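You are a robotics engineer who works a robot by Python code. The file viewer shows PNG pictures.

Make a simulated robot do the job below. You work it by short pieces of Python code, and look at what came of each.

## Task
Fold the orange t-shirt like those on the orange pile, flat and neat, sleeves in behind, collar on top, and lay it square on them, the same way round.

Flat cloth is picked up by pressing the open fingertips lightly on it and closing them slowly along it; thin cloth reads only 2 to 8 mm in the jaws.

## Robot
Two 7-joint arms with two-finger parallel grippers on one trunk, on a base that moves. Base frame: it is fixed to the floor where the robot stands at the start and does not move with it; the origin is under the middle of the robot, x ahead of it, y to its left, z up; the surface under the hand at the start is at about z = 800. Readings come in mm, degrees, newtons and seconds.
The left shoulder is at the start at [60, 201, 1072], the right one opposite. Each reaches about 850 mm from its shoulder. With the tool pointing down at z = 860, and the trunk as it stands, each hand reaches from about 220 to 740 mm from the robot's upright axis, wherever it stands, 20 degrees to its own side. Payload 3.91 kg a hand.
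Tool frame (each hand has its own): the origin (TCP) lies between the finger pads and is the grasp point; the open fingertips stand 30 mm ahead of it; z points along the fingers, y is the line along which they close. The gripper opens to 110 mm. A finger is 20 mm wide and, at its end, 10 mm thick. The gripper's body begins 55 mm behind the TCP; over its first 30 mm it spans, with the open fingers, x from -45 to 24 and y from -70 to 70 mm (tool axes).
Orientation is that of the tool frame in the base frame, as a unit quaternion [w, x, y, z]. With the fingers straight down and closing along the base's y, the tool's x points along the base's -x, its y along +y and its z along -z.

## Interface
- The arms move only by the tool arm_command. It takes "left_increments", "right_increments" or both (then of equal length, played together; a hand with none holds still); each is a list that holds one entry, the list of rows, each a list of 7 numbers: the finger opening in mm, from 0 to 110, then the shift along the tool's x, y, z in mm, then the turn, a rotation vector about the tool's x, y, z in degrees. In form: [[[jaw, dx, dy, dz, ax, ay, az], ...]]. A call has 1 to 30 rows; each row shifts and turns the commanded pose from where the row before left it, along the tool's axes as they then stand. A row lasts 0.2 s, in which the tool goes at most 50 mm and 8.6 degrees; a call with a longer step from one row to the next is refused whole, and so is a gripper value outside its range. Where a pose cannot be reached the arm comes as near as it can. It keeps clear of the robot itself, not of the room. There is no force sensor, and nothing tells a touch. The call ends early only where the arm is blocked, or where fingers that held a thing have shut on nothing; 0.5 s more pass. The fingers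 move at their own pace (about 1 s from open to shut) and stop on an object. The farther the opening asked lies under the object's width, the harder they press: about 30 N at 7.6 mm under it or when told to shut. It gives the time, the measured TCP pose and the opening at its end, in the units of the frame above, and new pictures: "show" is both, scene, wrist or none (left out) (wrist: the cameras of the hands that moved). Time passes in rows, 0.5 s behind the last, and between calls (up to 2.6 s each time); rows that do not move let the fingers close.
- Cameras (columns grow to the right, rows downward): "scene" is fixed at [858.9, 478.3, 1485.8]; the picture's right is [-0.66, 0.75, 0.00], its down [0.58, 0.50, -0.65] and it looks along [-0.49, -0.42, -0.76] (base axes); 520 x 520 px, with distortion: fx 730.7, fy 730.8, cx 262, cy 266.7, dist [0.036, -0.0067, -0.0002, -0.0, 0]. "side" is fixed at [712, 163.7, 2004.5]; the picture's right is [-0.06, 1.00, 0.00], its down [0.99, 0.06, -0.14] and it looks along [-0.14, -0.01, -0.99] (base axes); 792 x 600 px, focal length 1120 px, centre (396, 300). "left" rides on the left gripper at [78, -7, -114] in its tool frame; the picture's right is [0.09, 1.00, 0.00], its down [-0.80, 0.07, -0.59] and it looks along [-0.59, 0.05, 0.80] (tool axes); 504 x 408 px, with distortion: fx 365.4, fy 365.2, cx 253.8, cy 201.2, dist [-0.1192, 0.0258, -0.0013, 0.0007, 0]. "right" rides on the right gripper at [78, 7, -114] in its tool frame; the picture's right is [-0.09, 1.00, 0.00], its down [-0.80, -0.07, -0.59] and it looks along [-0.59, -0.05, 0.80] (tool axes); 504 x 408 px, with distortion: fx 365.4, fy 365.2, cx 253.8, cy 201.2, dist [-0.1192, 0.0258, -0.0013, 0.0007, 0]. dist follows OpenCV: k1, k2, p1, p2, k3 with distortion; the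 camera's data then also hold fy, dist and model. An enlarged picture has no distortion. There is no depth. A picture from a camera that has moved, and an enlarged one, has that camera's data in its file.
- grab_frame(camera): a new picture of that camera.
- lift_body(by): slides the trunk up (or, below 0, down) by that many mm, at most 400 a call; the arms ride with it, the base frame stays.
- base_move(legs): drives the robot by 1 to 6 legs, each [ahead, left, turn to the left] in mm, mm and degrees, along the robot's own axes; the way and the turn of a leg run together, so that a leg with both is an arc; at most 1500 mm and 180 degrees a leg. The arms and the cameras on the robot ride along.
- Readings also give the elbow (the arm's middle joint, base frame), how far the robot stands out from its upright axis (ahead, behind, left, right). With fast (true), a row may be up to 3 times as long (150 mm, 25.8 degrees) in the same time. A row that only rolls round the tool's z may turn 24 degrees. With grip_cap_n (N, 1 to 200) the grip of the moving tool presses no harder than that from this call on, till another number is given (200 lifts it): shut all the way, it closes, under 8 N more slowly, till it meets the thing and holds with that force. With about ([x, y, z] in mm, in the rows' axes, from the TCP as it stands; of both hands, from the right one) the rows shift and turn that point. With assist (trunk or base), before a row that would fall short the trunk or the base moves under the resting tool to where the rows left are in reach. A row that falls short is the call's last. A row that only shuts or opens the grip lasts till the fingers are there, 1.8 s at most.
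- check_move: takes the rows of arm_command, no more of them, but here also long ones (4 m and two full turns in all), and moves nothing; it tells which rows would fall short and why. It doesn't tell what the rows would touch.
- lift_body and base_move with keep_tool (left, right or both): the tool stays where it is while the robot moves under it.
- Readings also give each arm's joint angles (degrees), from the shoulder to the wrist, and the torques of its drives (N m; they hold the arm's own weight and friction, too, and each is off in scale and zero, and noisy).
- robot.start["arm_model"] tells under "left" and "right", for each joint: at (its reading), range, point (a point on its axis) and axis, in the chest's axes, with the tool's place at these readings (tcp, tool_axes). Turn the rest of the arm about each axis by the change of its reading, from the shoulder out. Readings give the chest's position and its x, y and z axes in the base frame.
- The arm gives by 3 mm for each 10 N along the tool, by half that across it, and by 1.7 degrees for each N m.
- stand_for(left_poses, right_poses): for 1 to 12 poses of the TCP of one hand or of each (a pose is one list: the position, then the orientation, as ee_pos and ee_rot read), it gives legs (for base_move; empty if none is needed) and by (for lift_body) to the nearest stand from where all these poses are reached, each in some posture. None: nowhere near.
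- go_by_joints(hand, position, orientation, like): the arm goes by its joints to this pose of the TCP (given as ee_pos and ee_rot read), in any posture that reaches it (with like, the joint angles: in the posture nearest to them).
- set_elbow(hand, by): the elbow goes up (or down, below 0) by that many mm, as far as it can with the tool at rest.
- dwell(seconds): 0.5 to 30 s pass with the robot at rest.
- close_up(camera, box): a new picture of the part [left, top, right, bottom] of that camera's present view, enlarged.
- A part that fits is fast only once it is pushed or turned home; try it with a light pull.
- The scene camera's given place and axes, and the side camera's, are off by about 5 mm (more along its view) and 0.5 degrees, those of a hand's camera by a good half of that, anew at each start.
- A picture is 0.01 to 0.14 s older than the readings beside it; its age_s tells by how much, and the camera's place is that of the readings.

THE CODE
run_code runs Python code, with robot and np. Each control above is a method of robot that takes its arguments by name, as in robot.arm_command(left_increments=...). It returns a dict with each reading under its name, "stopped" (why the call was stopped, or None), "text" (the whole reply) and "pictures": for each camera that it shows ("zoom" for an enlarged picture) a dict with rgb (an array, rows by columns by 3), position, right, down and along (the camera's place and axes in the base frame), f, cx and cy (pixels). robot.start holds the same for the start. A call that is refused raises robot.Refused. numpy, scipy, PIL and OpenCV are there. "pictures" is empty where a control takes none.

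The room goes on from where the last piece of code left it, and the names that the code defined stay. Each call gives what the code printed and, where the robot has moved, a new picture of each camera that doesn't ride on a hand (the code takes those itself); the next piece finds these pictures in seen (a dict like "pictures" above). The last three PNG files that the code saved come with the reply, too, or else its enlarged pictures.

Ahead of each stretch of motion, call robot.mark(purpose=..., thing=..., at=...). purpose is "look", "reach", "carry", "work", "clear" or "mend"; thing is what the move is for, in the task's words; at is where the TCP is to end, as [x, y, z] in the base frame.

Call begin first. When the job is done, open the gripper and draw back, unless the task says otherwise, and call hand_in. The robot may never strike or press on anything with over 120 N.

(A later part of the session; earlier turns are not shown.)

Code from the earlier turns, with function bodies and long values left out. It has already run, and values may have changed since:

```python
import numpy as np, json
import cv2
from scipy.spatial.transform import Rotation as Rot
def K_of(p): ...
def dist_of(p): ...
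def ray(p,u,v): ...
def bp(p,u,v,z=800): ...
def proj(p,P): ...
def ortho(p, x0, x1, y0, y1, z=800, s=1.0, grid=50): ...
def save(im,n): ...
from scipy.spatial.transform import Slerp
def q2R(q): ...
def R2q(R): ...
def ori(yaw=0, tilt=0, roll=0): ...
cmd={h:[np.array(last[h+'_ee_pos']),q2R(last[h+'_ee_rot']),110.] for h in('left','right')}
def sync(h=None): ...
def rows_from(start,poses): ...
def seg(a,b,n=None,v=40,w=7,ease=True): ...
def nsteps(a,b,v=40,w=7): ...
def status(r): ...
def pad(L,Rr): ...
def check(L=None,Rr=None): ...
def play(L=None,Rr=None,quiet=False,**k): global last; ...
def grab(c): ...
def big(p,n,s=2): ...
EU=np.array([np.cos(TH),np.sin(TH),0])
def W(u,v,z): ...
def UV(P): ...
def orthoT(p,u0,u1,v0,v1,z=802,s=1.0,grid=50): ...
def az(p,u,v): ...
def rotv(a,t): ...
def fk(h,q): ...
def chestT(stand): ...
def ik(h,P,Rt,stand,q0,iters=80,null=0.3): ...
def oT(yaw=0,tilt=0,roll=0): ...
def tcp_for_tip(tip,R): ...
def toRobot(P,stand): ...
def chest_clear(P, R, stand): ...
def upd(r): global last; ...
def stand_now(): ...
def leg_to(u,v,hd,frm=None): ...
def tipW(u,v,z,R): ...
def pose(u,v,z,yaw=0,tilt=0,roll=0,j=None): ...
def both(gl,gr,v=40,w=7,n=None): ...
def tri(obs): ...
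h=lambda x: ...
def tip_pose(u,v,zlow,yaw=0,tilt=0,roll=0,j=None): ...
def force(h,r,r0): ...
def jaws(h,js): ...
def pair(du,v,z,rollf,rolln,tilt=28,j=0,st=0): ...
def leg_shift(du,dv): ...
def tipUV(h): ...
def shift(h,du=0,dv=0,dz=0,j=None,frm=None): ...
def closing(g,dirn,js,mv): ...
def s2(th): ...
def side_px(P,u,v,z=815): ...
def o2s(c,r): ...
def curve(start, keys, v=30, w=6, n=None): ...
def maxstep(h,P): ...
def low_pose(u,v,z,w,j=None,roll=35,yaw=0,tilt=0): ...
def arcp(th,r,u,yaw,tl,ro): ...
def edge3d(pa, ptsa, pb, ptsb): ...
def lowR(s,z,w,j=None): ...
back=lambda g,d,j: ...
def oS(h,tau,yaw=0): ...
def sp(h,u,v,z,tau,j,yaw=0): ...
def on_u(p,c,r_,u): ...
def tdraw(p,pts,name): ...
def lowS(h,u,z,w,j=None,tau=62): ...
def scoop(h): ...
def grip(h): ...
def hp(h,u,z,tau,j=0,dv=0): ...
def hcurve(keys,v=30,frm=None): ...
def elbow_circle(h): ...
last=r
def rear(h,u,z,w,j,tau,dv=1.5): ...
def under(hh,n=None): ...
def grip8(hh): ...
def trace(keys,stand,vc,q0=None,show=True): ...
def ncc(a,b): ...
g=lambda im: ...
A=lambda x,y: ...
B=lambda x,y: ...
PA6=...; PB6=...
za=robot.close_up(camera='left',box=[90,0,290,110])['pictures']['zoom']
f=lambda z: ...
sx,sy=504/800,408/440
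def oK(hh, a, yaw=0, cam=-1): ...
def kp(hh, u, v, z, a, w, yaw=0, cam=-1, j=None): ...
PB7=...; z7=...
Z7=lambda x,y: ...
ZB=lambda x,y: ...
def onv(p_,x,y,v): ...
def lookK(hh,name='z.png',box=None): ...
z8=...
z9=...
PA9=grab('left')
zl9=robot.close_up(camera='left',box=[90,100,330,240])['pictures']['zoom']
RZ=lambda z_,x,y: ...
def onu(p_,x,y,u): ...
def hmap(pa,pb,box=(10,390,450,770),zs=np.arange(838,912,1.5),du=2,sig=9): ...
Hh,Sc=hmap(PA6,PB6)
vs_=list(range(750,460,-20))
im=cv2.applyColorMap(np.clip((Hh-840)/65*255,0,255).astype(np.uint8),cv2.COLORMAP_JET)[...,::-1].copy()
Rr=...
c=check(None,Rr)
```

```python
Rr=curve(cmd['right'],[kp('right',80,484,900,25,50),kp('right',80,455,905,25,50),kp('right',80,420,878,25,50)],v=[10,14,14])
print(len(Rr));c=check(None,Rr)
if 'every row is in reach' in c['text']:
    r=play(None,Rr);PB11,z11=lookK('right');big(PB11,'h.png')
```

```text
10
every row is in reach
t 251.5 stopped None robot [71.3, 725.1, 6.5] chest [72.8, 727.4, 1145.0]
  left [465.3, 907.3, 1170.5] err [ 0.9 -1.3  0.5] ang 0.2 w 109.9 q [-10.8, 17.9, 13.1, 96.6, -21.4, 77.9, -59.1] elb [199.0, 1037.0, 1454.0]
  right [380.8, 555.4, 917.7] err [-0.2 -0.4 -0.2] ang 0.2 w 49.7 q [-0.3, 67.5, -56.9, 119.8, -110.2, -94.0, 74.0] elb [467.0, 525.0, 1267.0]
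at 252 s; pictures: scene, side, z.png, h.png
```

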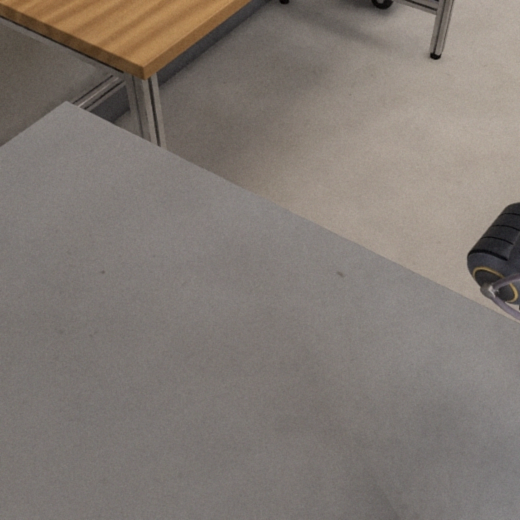

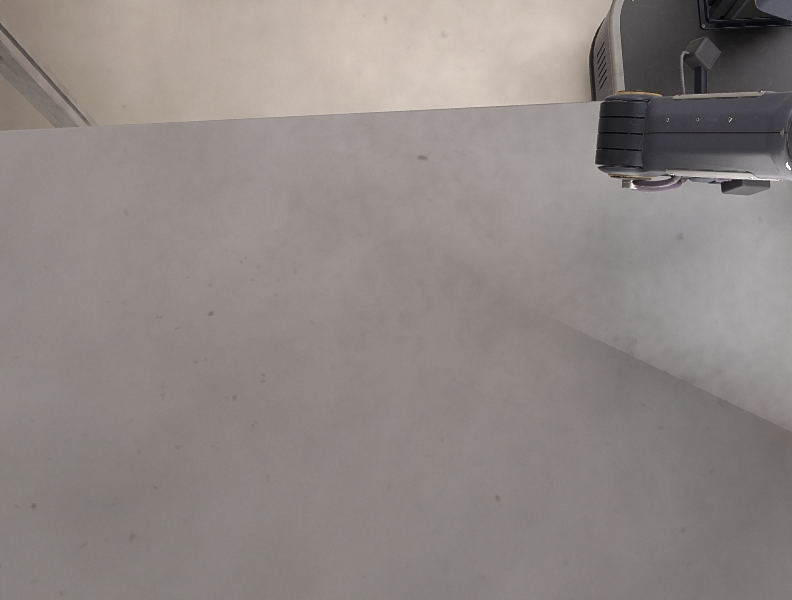

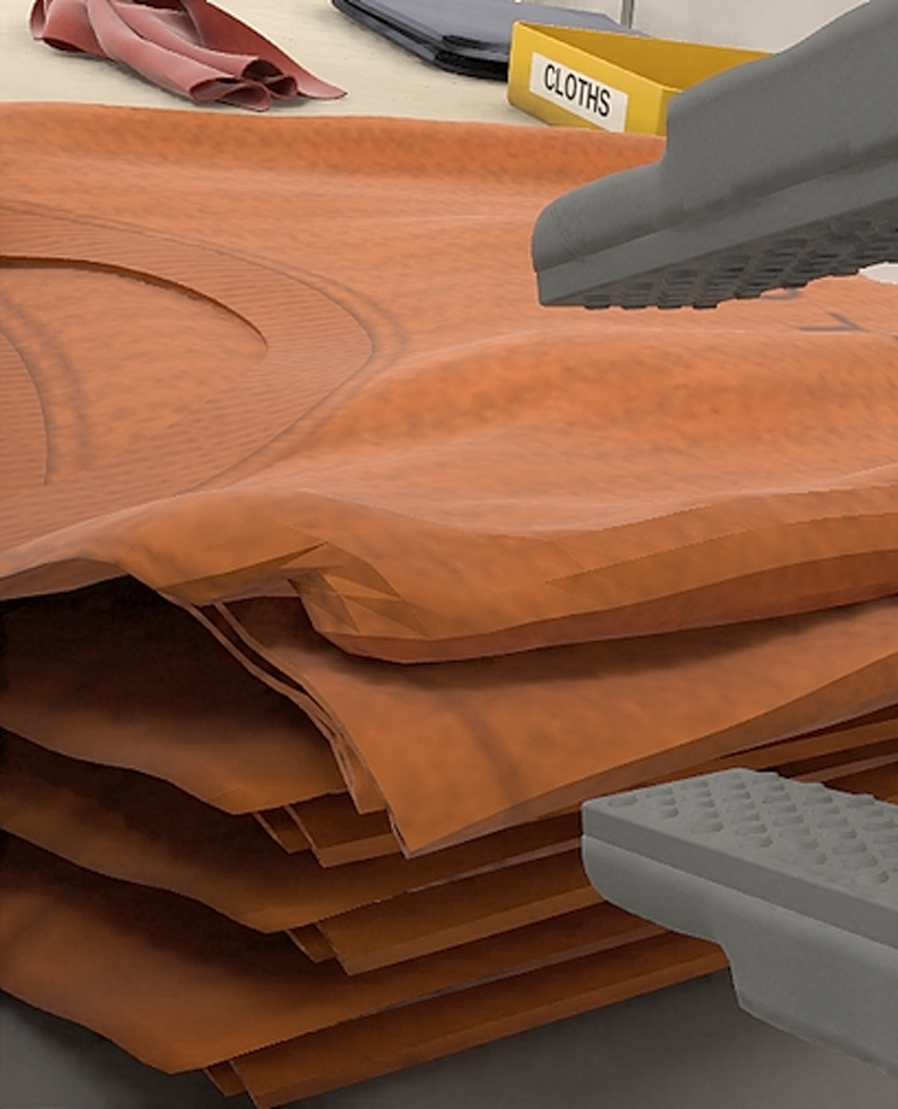

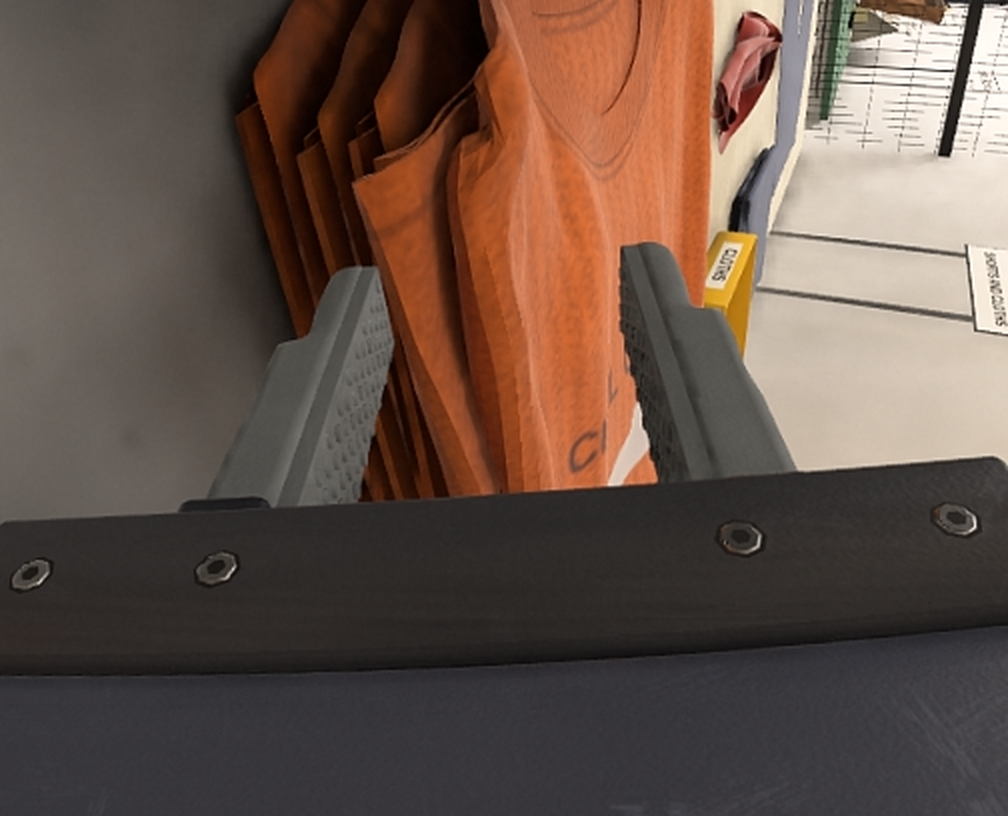

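```python
print('pile corner',onu(*RZ(z11,228,812),48.5))
for u_ in(61,65): print('hem tip',onu(*RZ(z11,410,857),u_),'inner ply',onu(*RZ(z11,358,812),u_))
for nm,x,y,v_ in[('edge under',400,662,464),('edge under',700,632,464),('edge under',890,595,464),('crest',270,490,482),('crest',520,535,478),('crest',750,492,478),('crest',890,465,478),('ridge',450,345,545),('ridge',620,330,540),('ridge',880,335,540),('left rim',10,102,735),('left rim',330,115,735),('left rim',650,133,735),('tab edge',660,775,447),('tab edge',890,695,451)]:
    print(nm,onv(*RZ(z11,x,y),v_))
PA11=grab('left')
save(np.hstack([orthoT(PA6,-20,400,430,790,z=868,s=1.7),orthoT(PA11,-20,400,430,790,z=868,s=1.7)]),'o.png')
zz_=robot.close_up(camera='right',box=[160,0,270,110])['pictures']['zoom']
im=np.ascontiguousarray(np.rot90(cv2.resize(zz_['rgb'],None,fx=2.2,fy=2.2,interpolation=cv2.INTER_CUBIC),1));save((255*(im/255.)**.55).astype(np.uint8),'z.png')
```

```text
pile corner [ 48.5 473.4 848.7]
hem tip [ 61.  443.1 859.4] inner ply [ 61.  460.8 854.1]
hem tip [ 65.  452.6 851.7] inner ply [ 65.  471.5 846. ]
edge under [ 66.2 464.  873.6]
edge under [110.7 464.  871.6]
edge under [145.3 464.  873.4]
crest [ 54.8 482.  890.4]
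crest [ 87.6 478.  882.9]
crest [125.  478.  886.6]
crest [151.6 478.  889.5]
ridge [103.2 545.  887.4]
ridge [133.5 540.  891.7]
ridge [194.8 540.  890.4]
left rim [ 62.6 735.  886. ]
left rim [141.8 735.  889.3]
left rim [243.6 735.  891.8]
tab edge [ 96.6 447.  860.8]
tab edge [138.  451.  863.7]
at 252 s; pictures: o.png, z.png
```

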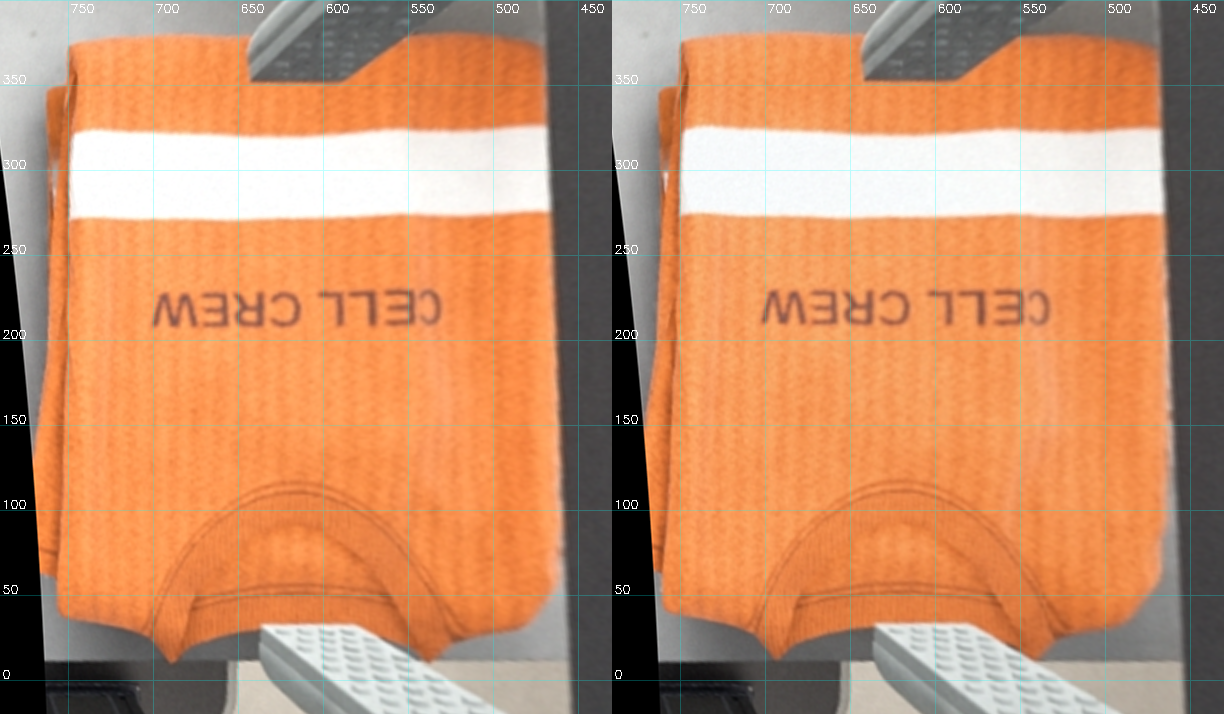

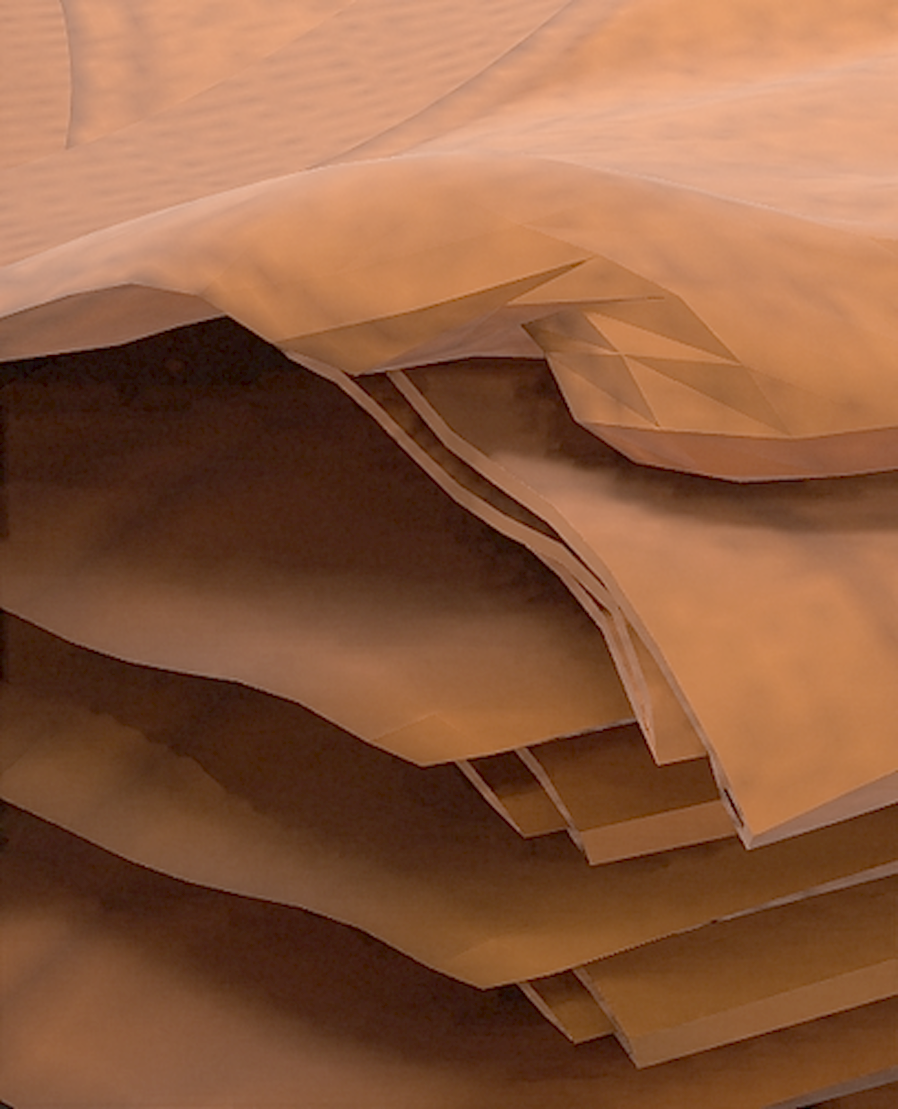

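```python
R7=lambda x,y:(z7,(1260-y)/2.5,x/2.5)
prs={'top corner':((285,940),(228,812)),'2nd corner':((308,1068),(268,934)),'3rd corner':((192,1235),(175,1074)),'top hem':((388,1008),(326,866)),'2nd hem':((402,1126),(350,975))}
for nm,(a,b) in prs.items():
    zs={'top corner':853.2,'2nd corner':835,'3rd corner':816,'top hem':843,'2nd hem':826}[nm]
    print(nm,UV(bp(*R7(*a),zs)).round(1),UV(bp(*RZ(z11,*b),zs)).round(1))
for nm,a,b in(('bin corner',(608,100),(516,20)),('navy corner',(381,52),(332,0))):
    print(nm,tri([R7(*a),RZ(z11,*b)]),ray(*R7(*a))/np.linalg.norm(ray(*R7(*a))),ray(*RZ(z11,*b))/np.linalg.norm(ray(*RZ(z11,*b))))
X=W(48.5,462.8,853.2);print(proj(PB7,X)*2,proj(PB11,X)*2)
save(np.hstack([orthoT(PB7,0,120,420,540,z=853,s=5,grid=20),orthoT(PB11,0,120,420,540,z=853,s=5,grid=20)]),'o.png')
```

```text
top corner [ 48.4 462.4 853.2] [ 46.8 467.2 853.2]
2nd corner [ 51.8 464.1 835. ] [ 51.4 464.  835. ]
3rd corner [ 39.8 463.4 816. ] [ 40.1 463.4 816. ]
top hem [ 59.3 461.4 843. ] [ 58.9 465.3 843. ]
2nd hem [ 61.9 461.8 826. ] [ 62.  462.3 826. ]
bin corner (array([ 465.5, 1343.9,  849.7]), [0.7, 0.7]) [ 0.29998579  0.9492243  -0.09477214] [ 0.30311524  0.94700181 -0.10634252]
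navy corner (array([179.8, 860.2, 904.9]), [1.3, 1.3]) [ 0.1914025   0.97727398 -0.09110793] [ 0.19856397  0.9735644  -0.11289246]
[[426.40788962 101.36026074]] [[366.56406319 109.23880966]]
at 252 s; pictures: o.png
```

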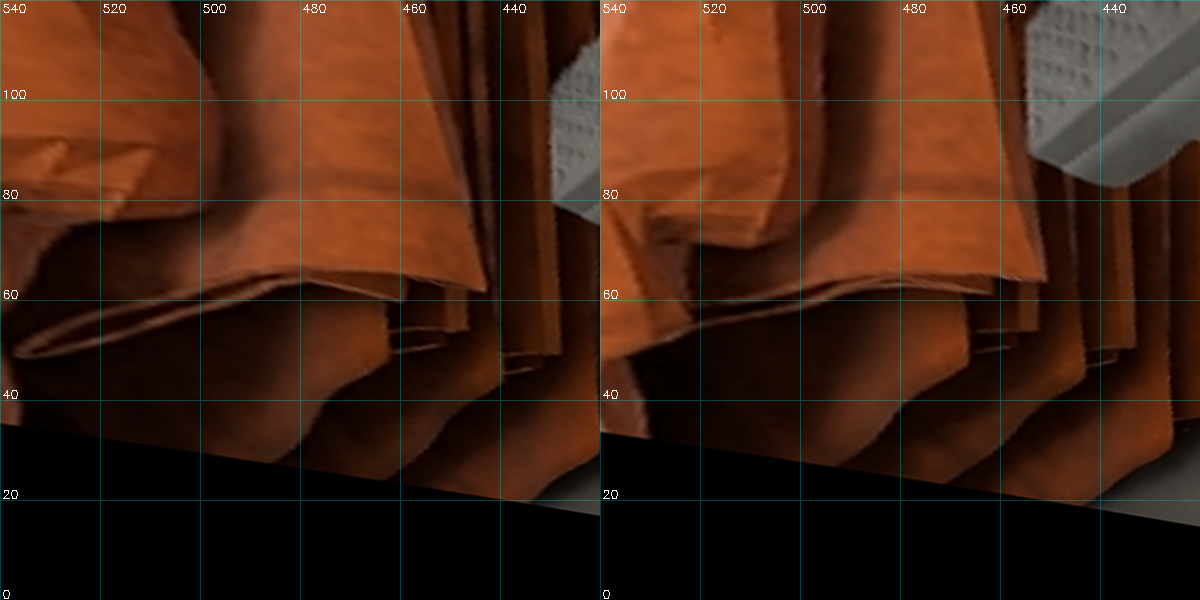

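```python
robot.mark(purpose='mend',thing='left hem corner of the orange t-shirt, sticking out',at=[float(x) for x in W(80,790,905)])
gk=kp('left',82,802,876,25,50)
Rm=Slerp([0,1],Rot.from_matrix([cmd['left'][1],gk[1]]))(0.72).as_matrix()
L=curve(cmd['left'],[(W(105,828,995),Rm,50),gk],v=[28,22],w=7)
print(len(L),maxstep('left',L));c=check(L,None)
if 'every row is in reach' in c['text']:
    r=play(L,None);PA12,zl12=lookK('left');big(PA12,'h.png')
```

```text
18 (np.float64(18.7), np.float64(6.7))
every row is in reach
t 255.5 stopped None robot [71.3, 725.1, 6.5] chest [72.7, 728.4, 1145.0]
  left [339.1, 963.9, 916.0] err [ 1.2 -0.7  0.1] ang 0.4 w 50.1 q [43.1, 46.5, -1.7, 118.9, 38.6, 57.0, -78.8] elb [260.0, 1190.0, 1307.0]
  right [380.8, 556.5, 918.0] err [-0.2  0.7  0.1] ang 0.3 w 49.7 q [-0.4, 67.4, -56.9, 119.8, -110.2, -94.0, 74.0] elb [467.0, 526.0, 1268.0]
at 256 s; pictures: scene, side, z.png, h.png
```

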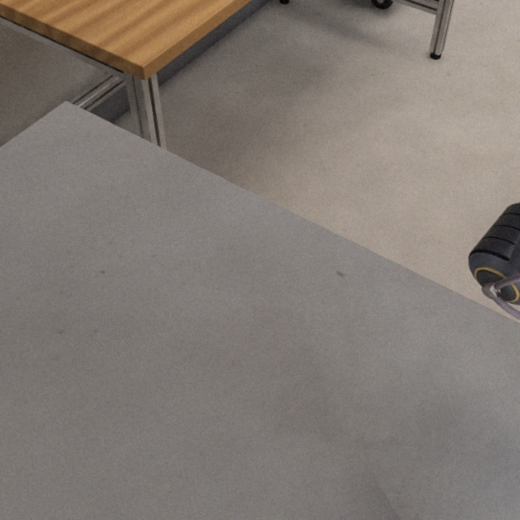

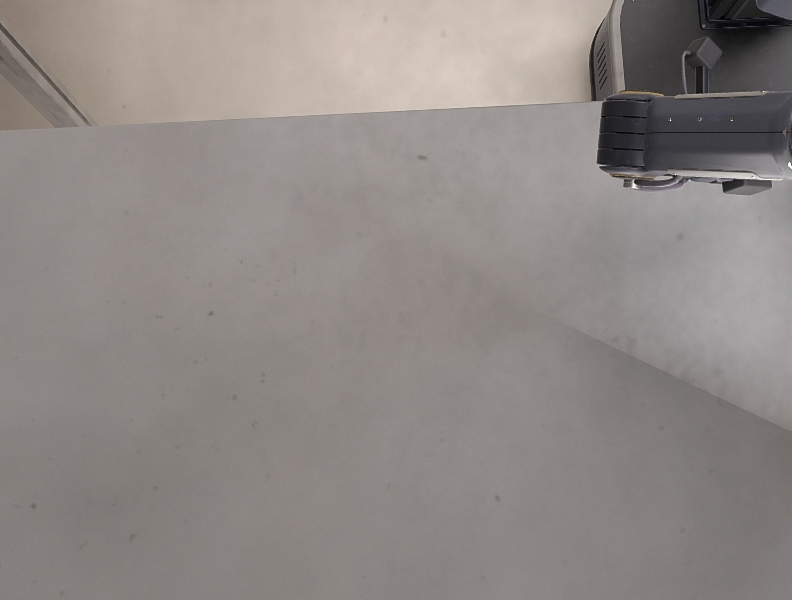

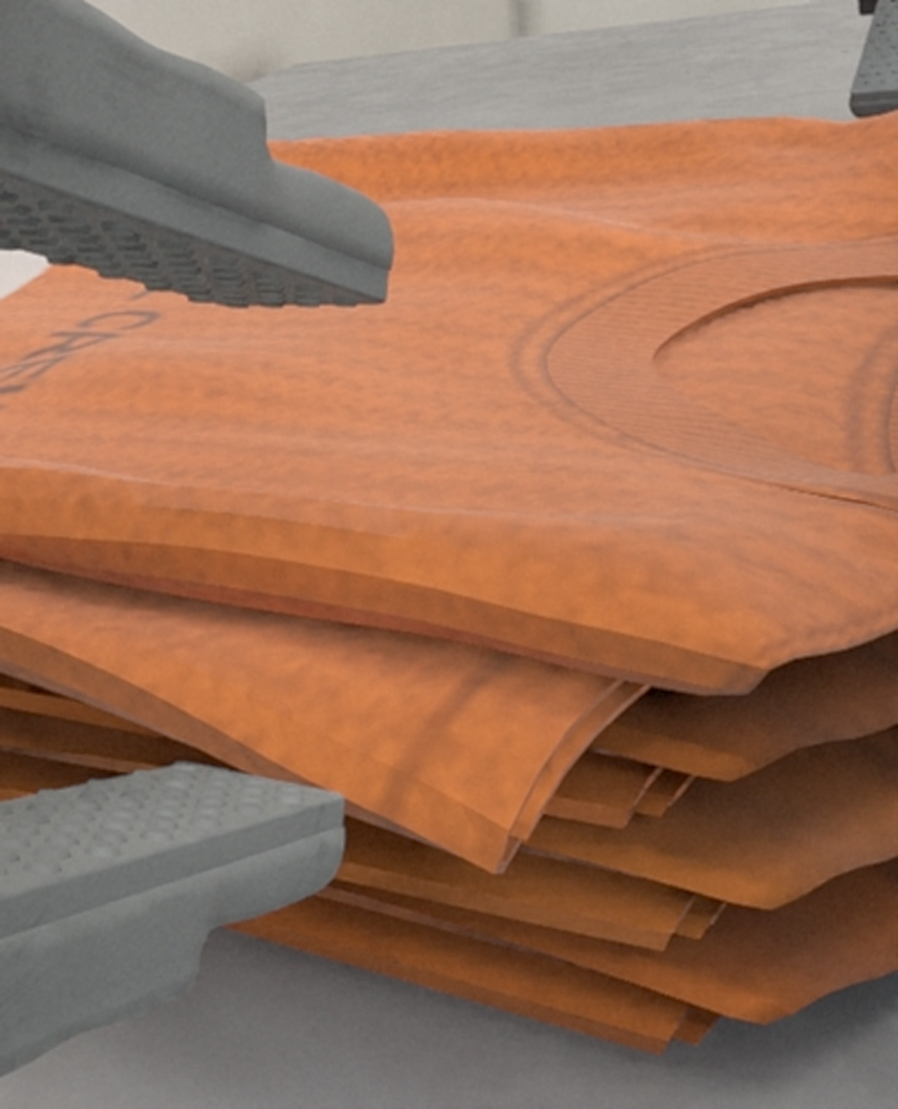

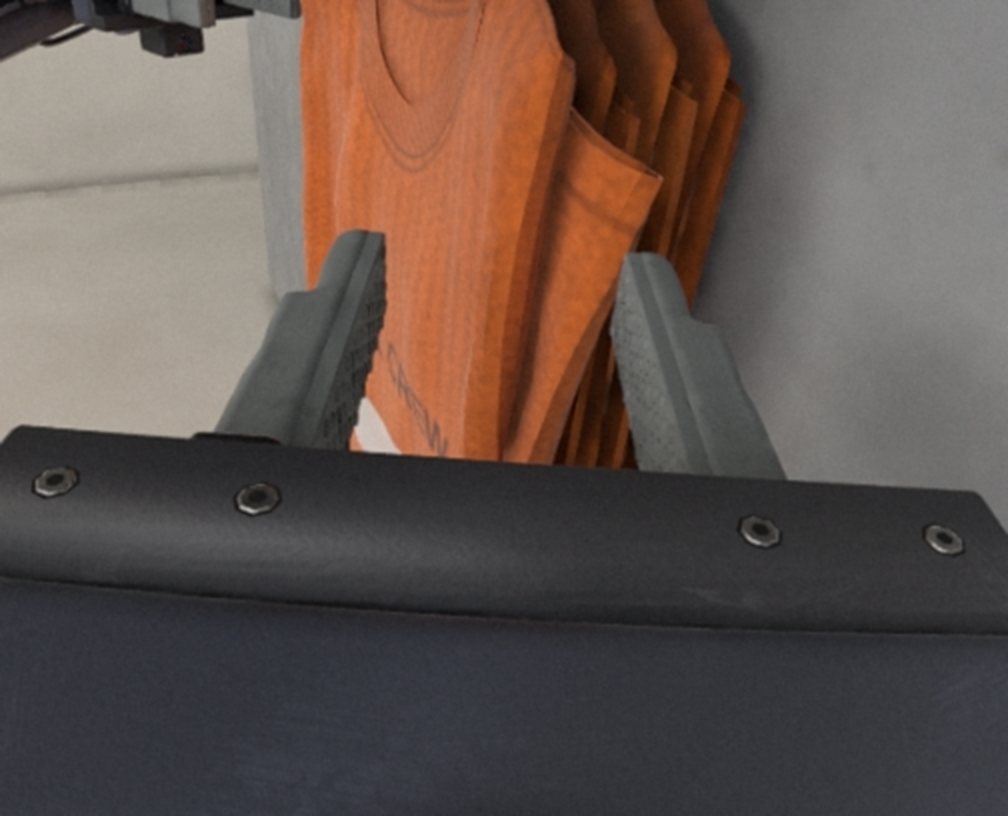

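```python
LZ=lambda z_,x,y:(z_,y/2.2,(897-x)/2.2)
ZA=lambda x,y:(za,x*sx,y*sy)
print('hem tip',tri([LZ(zl12,500,872),ZA(220,21)]))
print('stitch',tri([LZ(zl12,378,815),ZA(279,23)]))
print('shoulder',tri([LZ(zl12,760,685),ZA(118,76)]))
for z_ in(848,853): print('pile corners',UV(bp(*LZ(zl12,735,780),z_)).round(1),UV(bp(*LZ(zl12,765,908),z_-18)).round(1),UV(bp(*LZ(zl12,763,1023),z_-36)).round(1))
for nm,x,y,v_ in[('edge under',620,678,752),('edge under',480,647,752),('edge under',250,610,752),('edge under',10,562,752),('edge mid',480,600,756),('edge mid',250,552,755),('crest',600,525,740),('crest',300,505,740),('crest',10,470,740),('tab edge',200,750,772),('tab edge',10,672,766),('ridge',470,198,552),('R rim',700,120,480),('R rim',450,130,480)]:
    print(nm,onv(*LZ(zl12,x,y),v_))
print('ridge',tri([LZ(zl12,470,198),RZ(z11,620,330)]))
print(UV(zl12['position']).round())
```

```text
hem tip (array([ 64.3, 774.6, 855.6]), [1.1, 1.1])
stitch (array([ 80.5, 775.1, 859.9]), [2.3, 2.3])
shoulder (array([ 40. , 755.3, 874.4]), [1.7, 1.7])
pile corners [ 45.9 734.1 848. ] [ 41.6 736.9 830. ] [ 41.4 739.3 812. ]
pile corners [ 44.2 741.7 853. ] [ 40.3 743.4 835. ] [ 40.2 744.9 817. ]
edge under [ 55.  752.  872.1]
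edge under [ 72.6 752.  874. ]
edge under [106.3 752.  875.4]
edge under [149.  752.  878.9]
edge mid [ 70.5 756.  883.1]
edge mid [103.1 755.  886.2]
crest [ 60.3 740.  887.1]
crest [102.7 740.  886.9]
crest [155.3 740.  889.5]
tab edge [105.1 772.  864. ]
tab edge [141.5 766.  867.5]
ridge [147.2 552.  887.9]
R rim [109.7 480.  889.2]
R rim [179.7 480.  892.4]
ridge (array([144.1, 557.3, 887.4]), [1.9, 1.9])
[  5. 917. 969.]
at 256 s; pictures: none, as the robot has not moved
```

```python
robot.mark(purpose='mend',thing='both hem corners of the orange t-shirt, to be tucked in',at=[float(x) for x in W(82,748,900)])
def kboth(kl,kr,v):
    L=curve(cmd['left'],[kp('left',*a) for a in kl],v=v);Rr=curve(cmd['right'],[kp('right',*a) for a in kr],v=v)
    n=max(len(L),len(Rr))
    return curve(cmd['left'],[kp('left',*a) for a in kl],v=v,n=n),curve(cmd['right'],[kp('right',*a) for a in kr],v=v,n=n)
def look2(name='z.png'):
    out=[];ims=[]
    for hh,box,k_ in(('left',[170,0,370,200],-1),('right',[130,0,330,200],1)):
        z_=robot.close_up(camera=hh,box=box)['pictures']['zoom'];out.append(z_)
        im=np.ascontiguousarray(np.rot90(cv2.resize(z_['rgb'],None,fx=2.2,fy=2.2,interpolation=cv2.INTER_CUBIC),k_));ims.append((255*(im/255.)**(.8 if hh=='left' else .7)).astype(np.uint8))
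    save(np.hstack(ims),name);return out
L,Rr=kboth([(84,768,876,22,50),(84,762,860,22,50),(84,748,863,22,50)],[(84,452,874,22,50),(84,458,860,22,50),(84,471,864,22,50)],[12,6,5])
print(len(L));c=check(L,Rr)
if 'every row is in reach' in c['text']:
    r=play(L,Rr);zl13,zr13=look2()
```

```text
10
every row is in reach
t 257.9 stopped None robot [71.3, 725.1, 6.5] chest [72.6, 728.2, 1145.2]
  left [347.0, 913.3, 902.4] err [1.4 0.1 0.3] ang 0.2 w 50.2 q [42.0, 52.9, 3.2, 121.2, 44.3, 50.0, -82.0] elb [281.0, 1194.0, 1275.0]
  right [379.4, 603.6, 903.6] err [-0.2 -1.3  0.5] ang 0.5 w 49.7 q [-3.1, 70.9, -50.4, 121.7, -103.4, -91.9, 73.4] elb [472.0, 547.0, 1255.0]
at 258 s; pictures: scene, side, z.png
```

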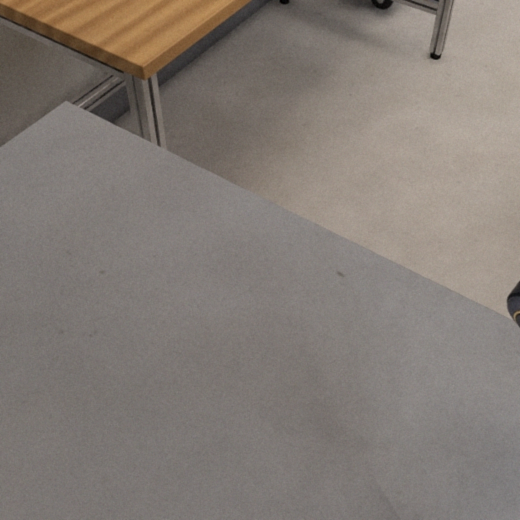

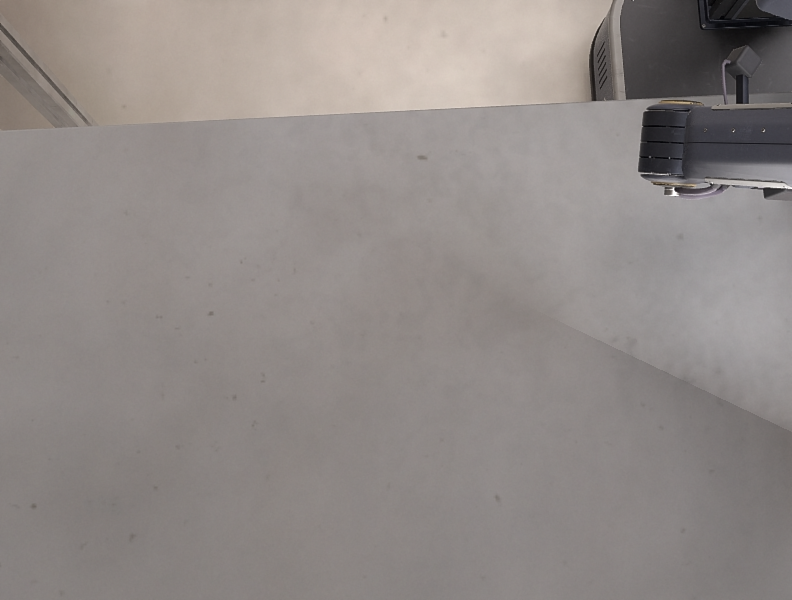

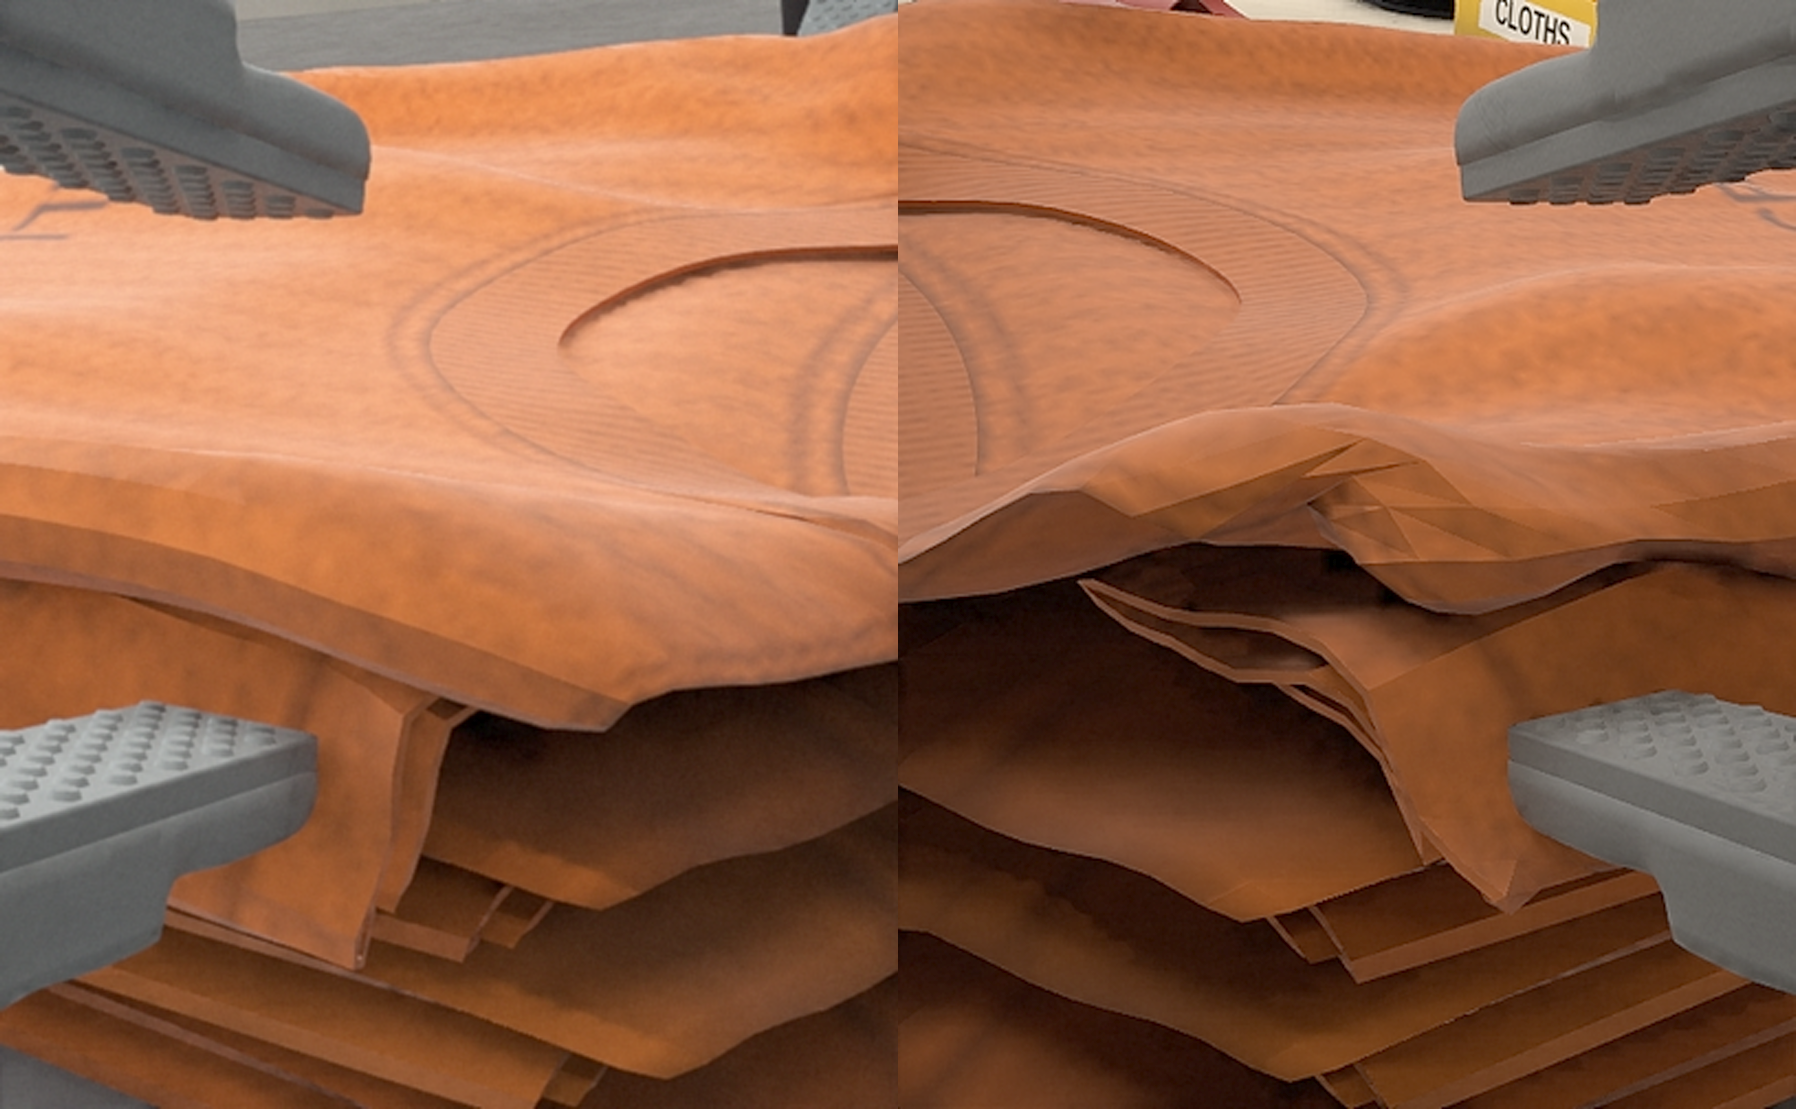

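```python
L,Rr=kboth([(84,742,865,20,50),(84,724,865,18,50)],[(84,477,865.5,20,50),(84,492,865,18,50)],[4,5])
print(len(L));c=check(L,Rr)
if 'every row is in reach' in c['text']:
    r=play(L,Rr);zl14,zr14=look2()
    PA14=grab('left');PB14=grab('right');save(np.hstack([np.rot90(cv2.resize(PA14['rgb'][:260],None,fx=2,fy=2),-1),np.rot90(cv2.resize(PB14['rgb'][:260],None,fx=2,fy=2),1)]),'h.png')
```

```text
6
every row is in reach
t 259.6 stopped None robot [71.3, 725.1, 6.5] chest [72.2, 728.6, 1145.2]
  left [349.1, 894.1, 903.7] err [1.2 2.1 0.9] ang 0.5 w 49.8 q [42.6, 56.0, 5.5, 121.3, 46.1, 49.9, -83.7] elb [287.0, 1198.0, 1258.0]
  right [377.5, 622.4, 904.5] err [-0.1 -0.7  1.7] ang 0.1 w 48.8 q [-2.2, 72.3, -46.6, 121.1, -102.5, -93.4, 73.1] elb [475.0, 546.0, 1246.1]
at 260 s; pictures: scene, side, z.png, h.png
```

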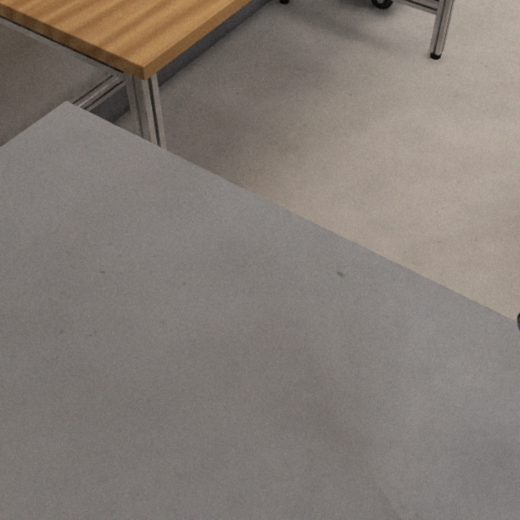

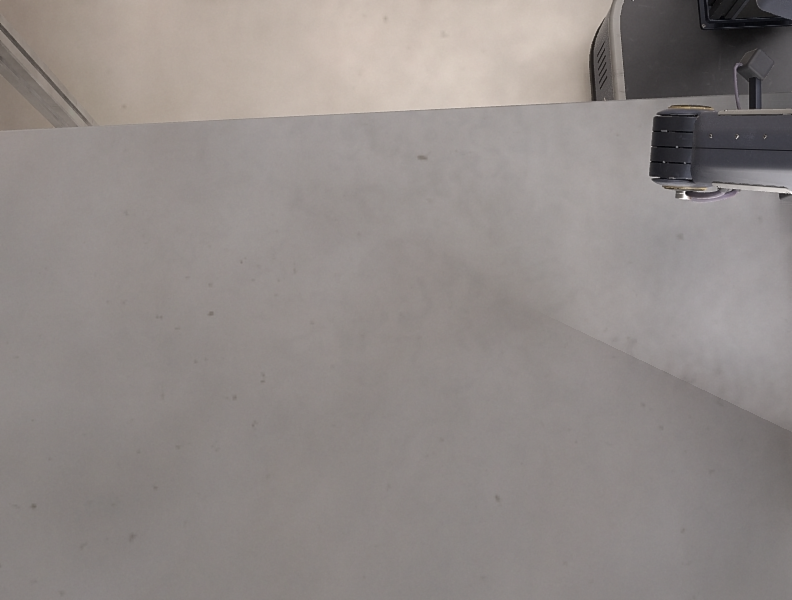

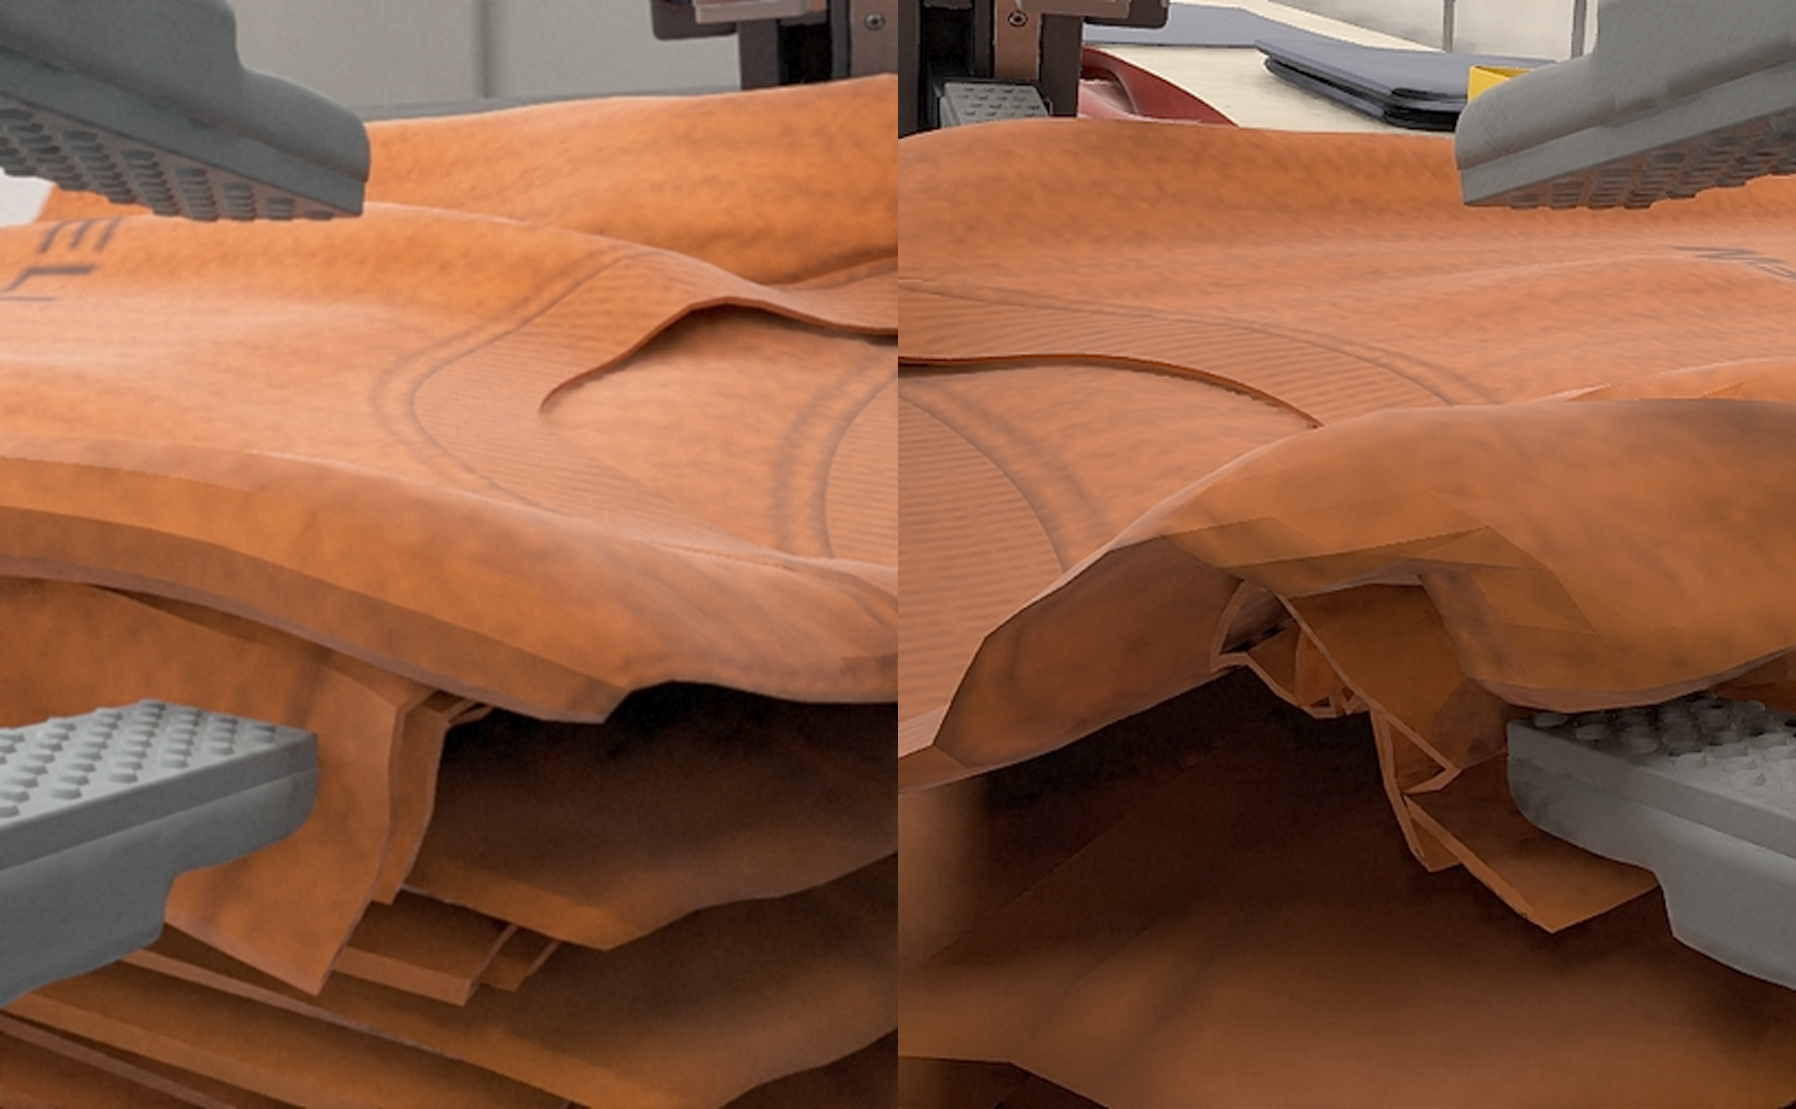

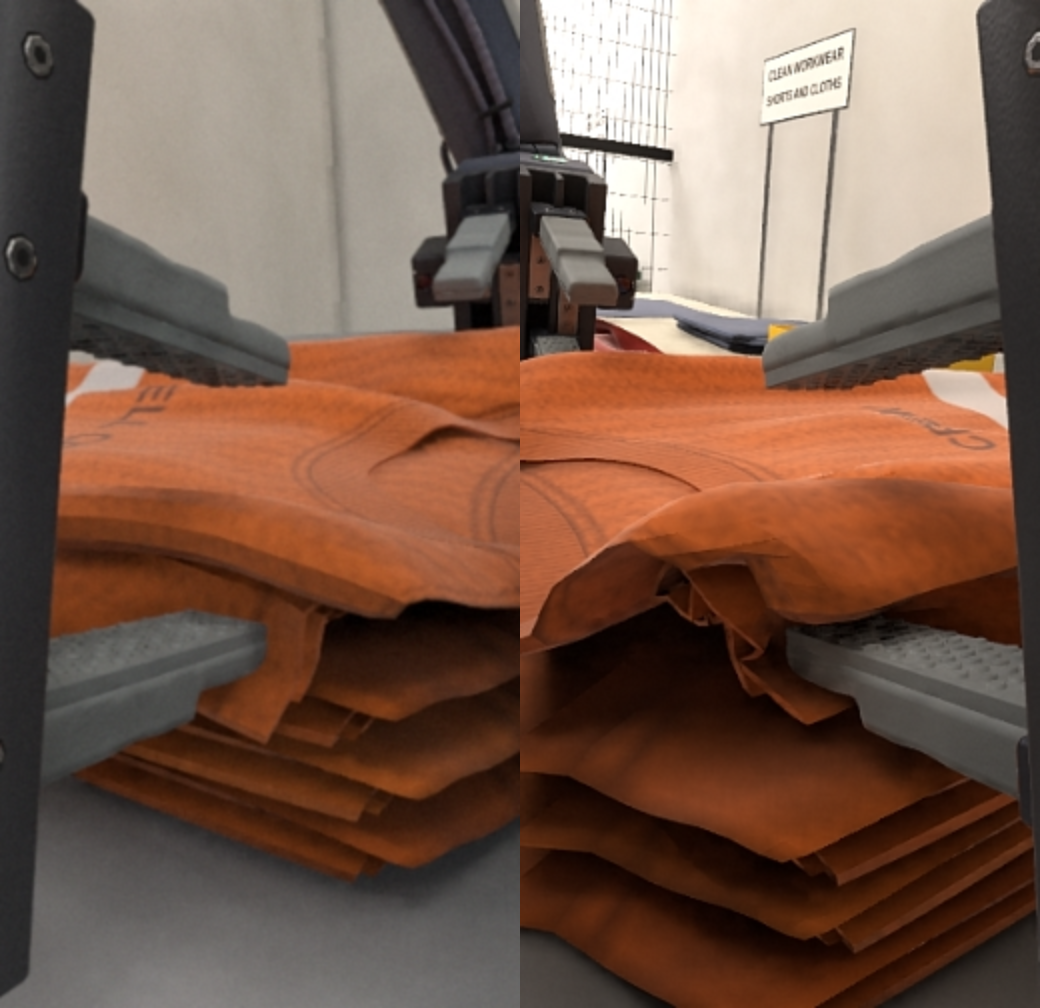

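```python
HL=lambda p_,x,y:(p_,y/2,(519-x)/2);HR=lambda p_,x,y:(p_,(1007-y)/2,(x-520)/2)
for nm,xy,z_ in(('top',(398,720),853),('2nd',(420,797),835),('3rd',(418,866),817),('3rd hem',(352,881),808)): print('L',nm,UV(bp(*HL(PA14,*xy),z_)).round(1))
print('L 3rd hem before',UV(bp(*LZ(zl12,660,1052),808)).round(1))
for nm,xy,z_ in(('top',(785,862),853.2),('2nd',(808,940),835),('2nd hem',(852,955),826)): print('R',nm,UV(bp(*HR(PB14,*xy),z_)).round(1))
print('step 13: L',UV(bp(*LZ(zl13,602,908),853)).round(1),UV(bp(*LZ(zl13,665,1078),835)).round(1),'R',UV(bp(*RZ(zr13,1240-898,920),853.2)).round(1),UV(bp(*RZ(zr13,1290-898,1080),835)).round(1))
print('L tab tip',onu(*LZ(zl14,318,993),65),onu(*LZ(zl13,358,968),65),' R tab tip',onu(*RZ(zr14,1553-898,930),65))
print(last['left_joint torques'],last['right_joint torques'])
pd=grab('side');save(cv2.resize(pd['rgb'][80:500,600:],None,fx=2,fy=2),'s.png')
```

```text
L top [ 44.5 721.9 853. ]
L 2nd [ 39.4 722.1 835. ]
L 3rd [ 38.8 723.4 817. ]
L 3rd hem [ 53.1 725.5 808. ]
L 3rd hem before [ 53.5 746.  808. ]
R top [ 51.7 446.9 853.2]
R 2nd [ 55.8 444.6 835. ]
R 2nd hem [ 65.3 444.1 826. ]
step 13: L [ 45.7 742.6 853. ] [ 40.2 742.8 835. ] R [ 46.7 467.5 853.2] [ 51.2 464.5 835. ]
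L tab tip [ 65.  742.1 854.6] [ 65.  755.6 849.2]  R tab tip [ 65.  465.2 864.6]
[-4.37, -14.82, 4.05, 1.64, 0.35, 1.0, 0.03] [-7.57, -16.05, -0.46, 1.6, 0.02, -0.19, 0.1]
at 260 s; pictures: s.png
```

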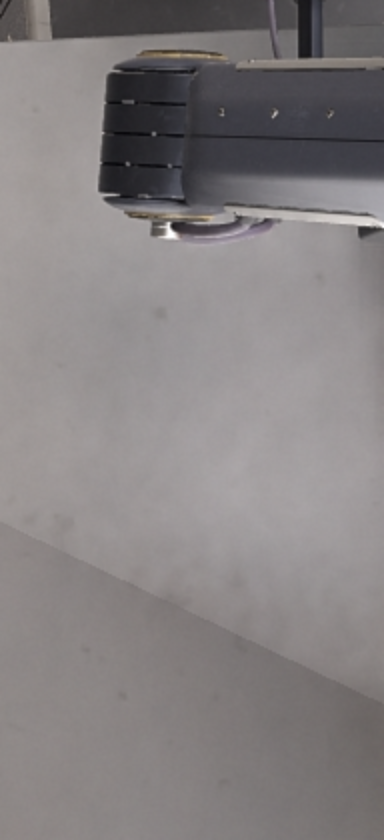

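```python
L=curve(cmd['left'],[kp('left',84,726,870,21,50),kp('left',84,721,873,23,50),kp('left',84,708,872.5,23,50)],v=[3,4,5])
print(len(L));c=check(L,None)
if 'every row is in reach' in c['text']:
    r=play(L,None);zl15,zr15=look2()
    PA15=grab('left');PB15=grab('right');save(np.hstack([np.rot90(cv2.resize(PA15['rgb'][:260],None,fx=2,fy=2),-1),np.rot90(cv2.resize(PB15['rgb'][:260],None,fx=2,fy=2),1)]),'h.png')
```

```text
8
every row is in reach
t 261.7 stopped None robot [71.3, 725.1, 6.5] chest [72.5, 728.1, 1145.2]
  left [351.3, 872.6, 912.0] err [ 1.2 -0.1  0.2] ang 0.4 w 50.1 q [39.6, 53.7, 8.1, 125.7, 50.2, 42.6, -83.5] elb [291.0, 1188.0, 1274.0]
  right [377.5, 622.5, 904.5] err [-0.1 -0.6  1.7] ang 0.2 w 48.8 q [-2.3, 72.3, -46.5, 121.2, -102.5, -93.4, 73.1] elb [475.0, 546.0, 1246.1]
at 262 s; pictures: scene, side, z.png, h.png
```

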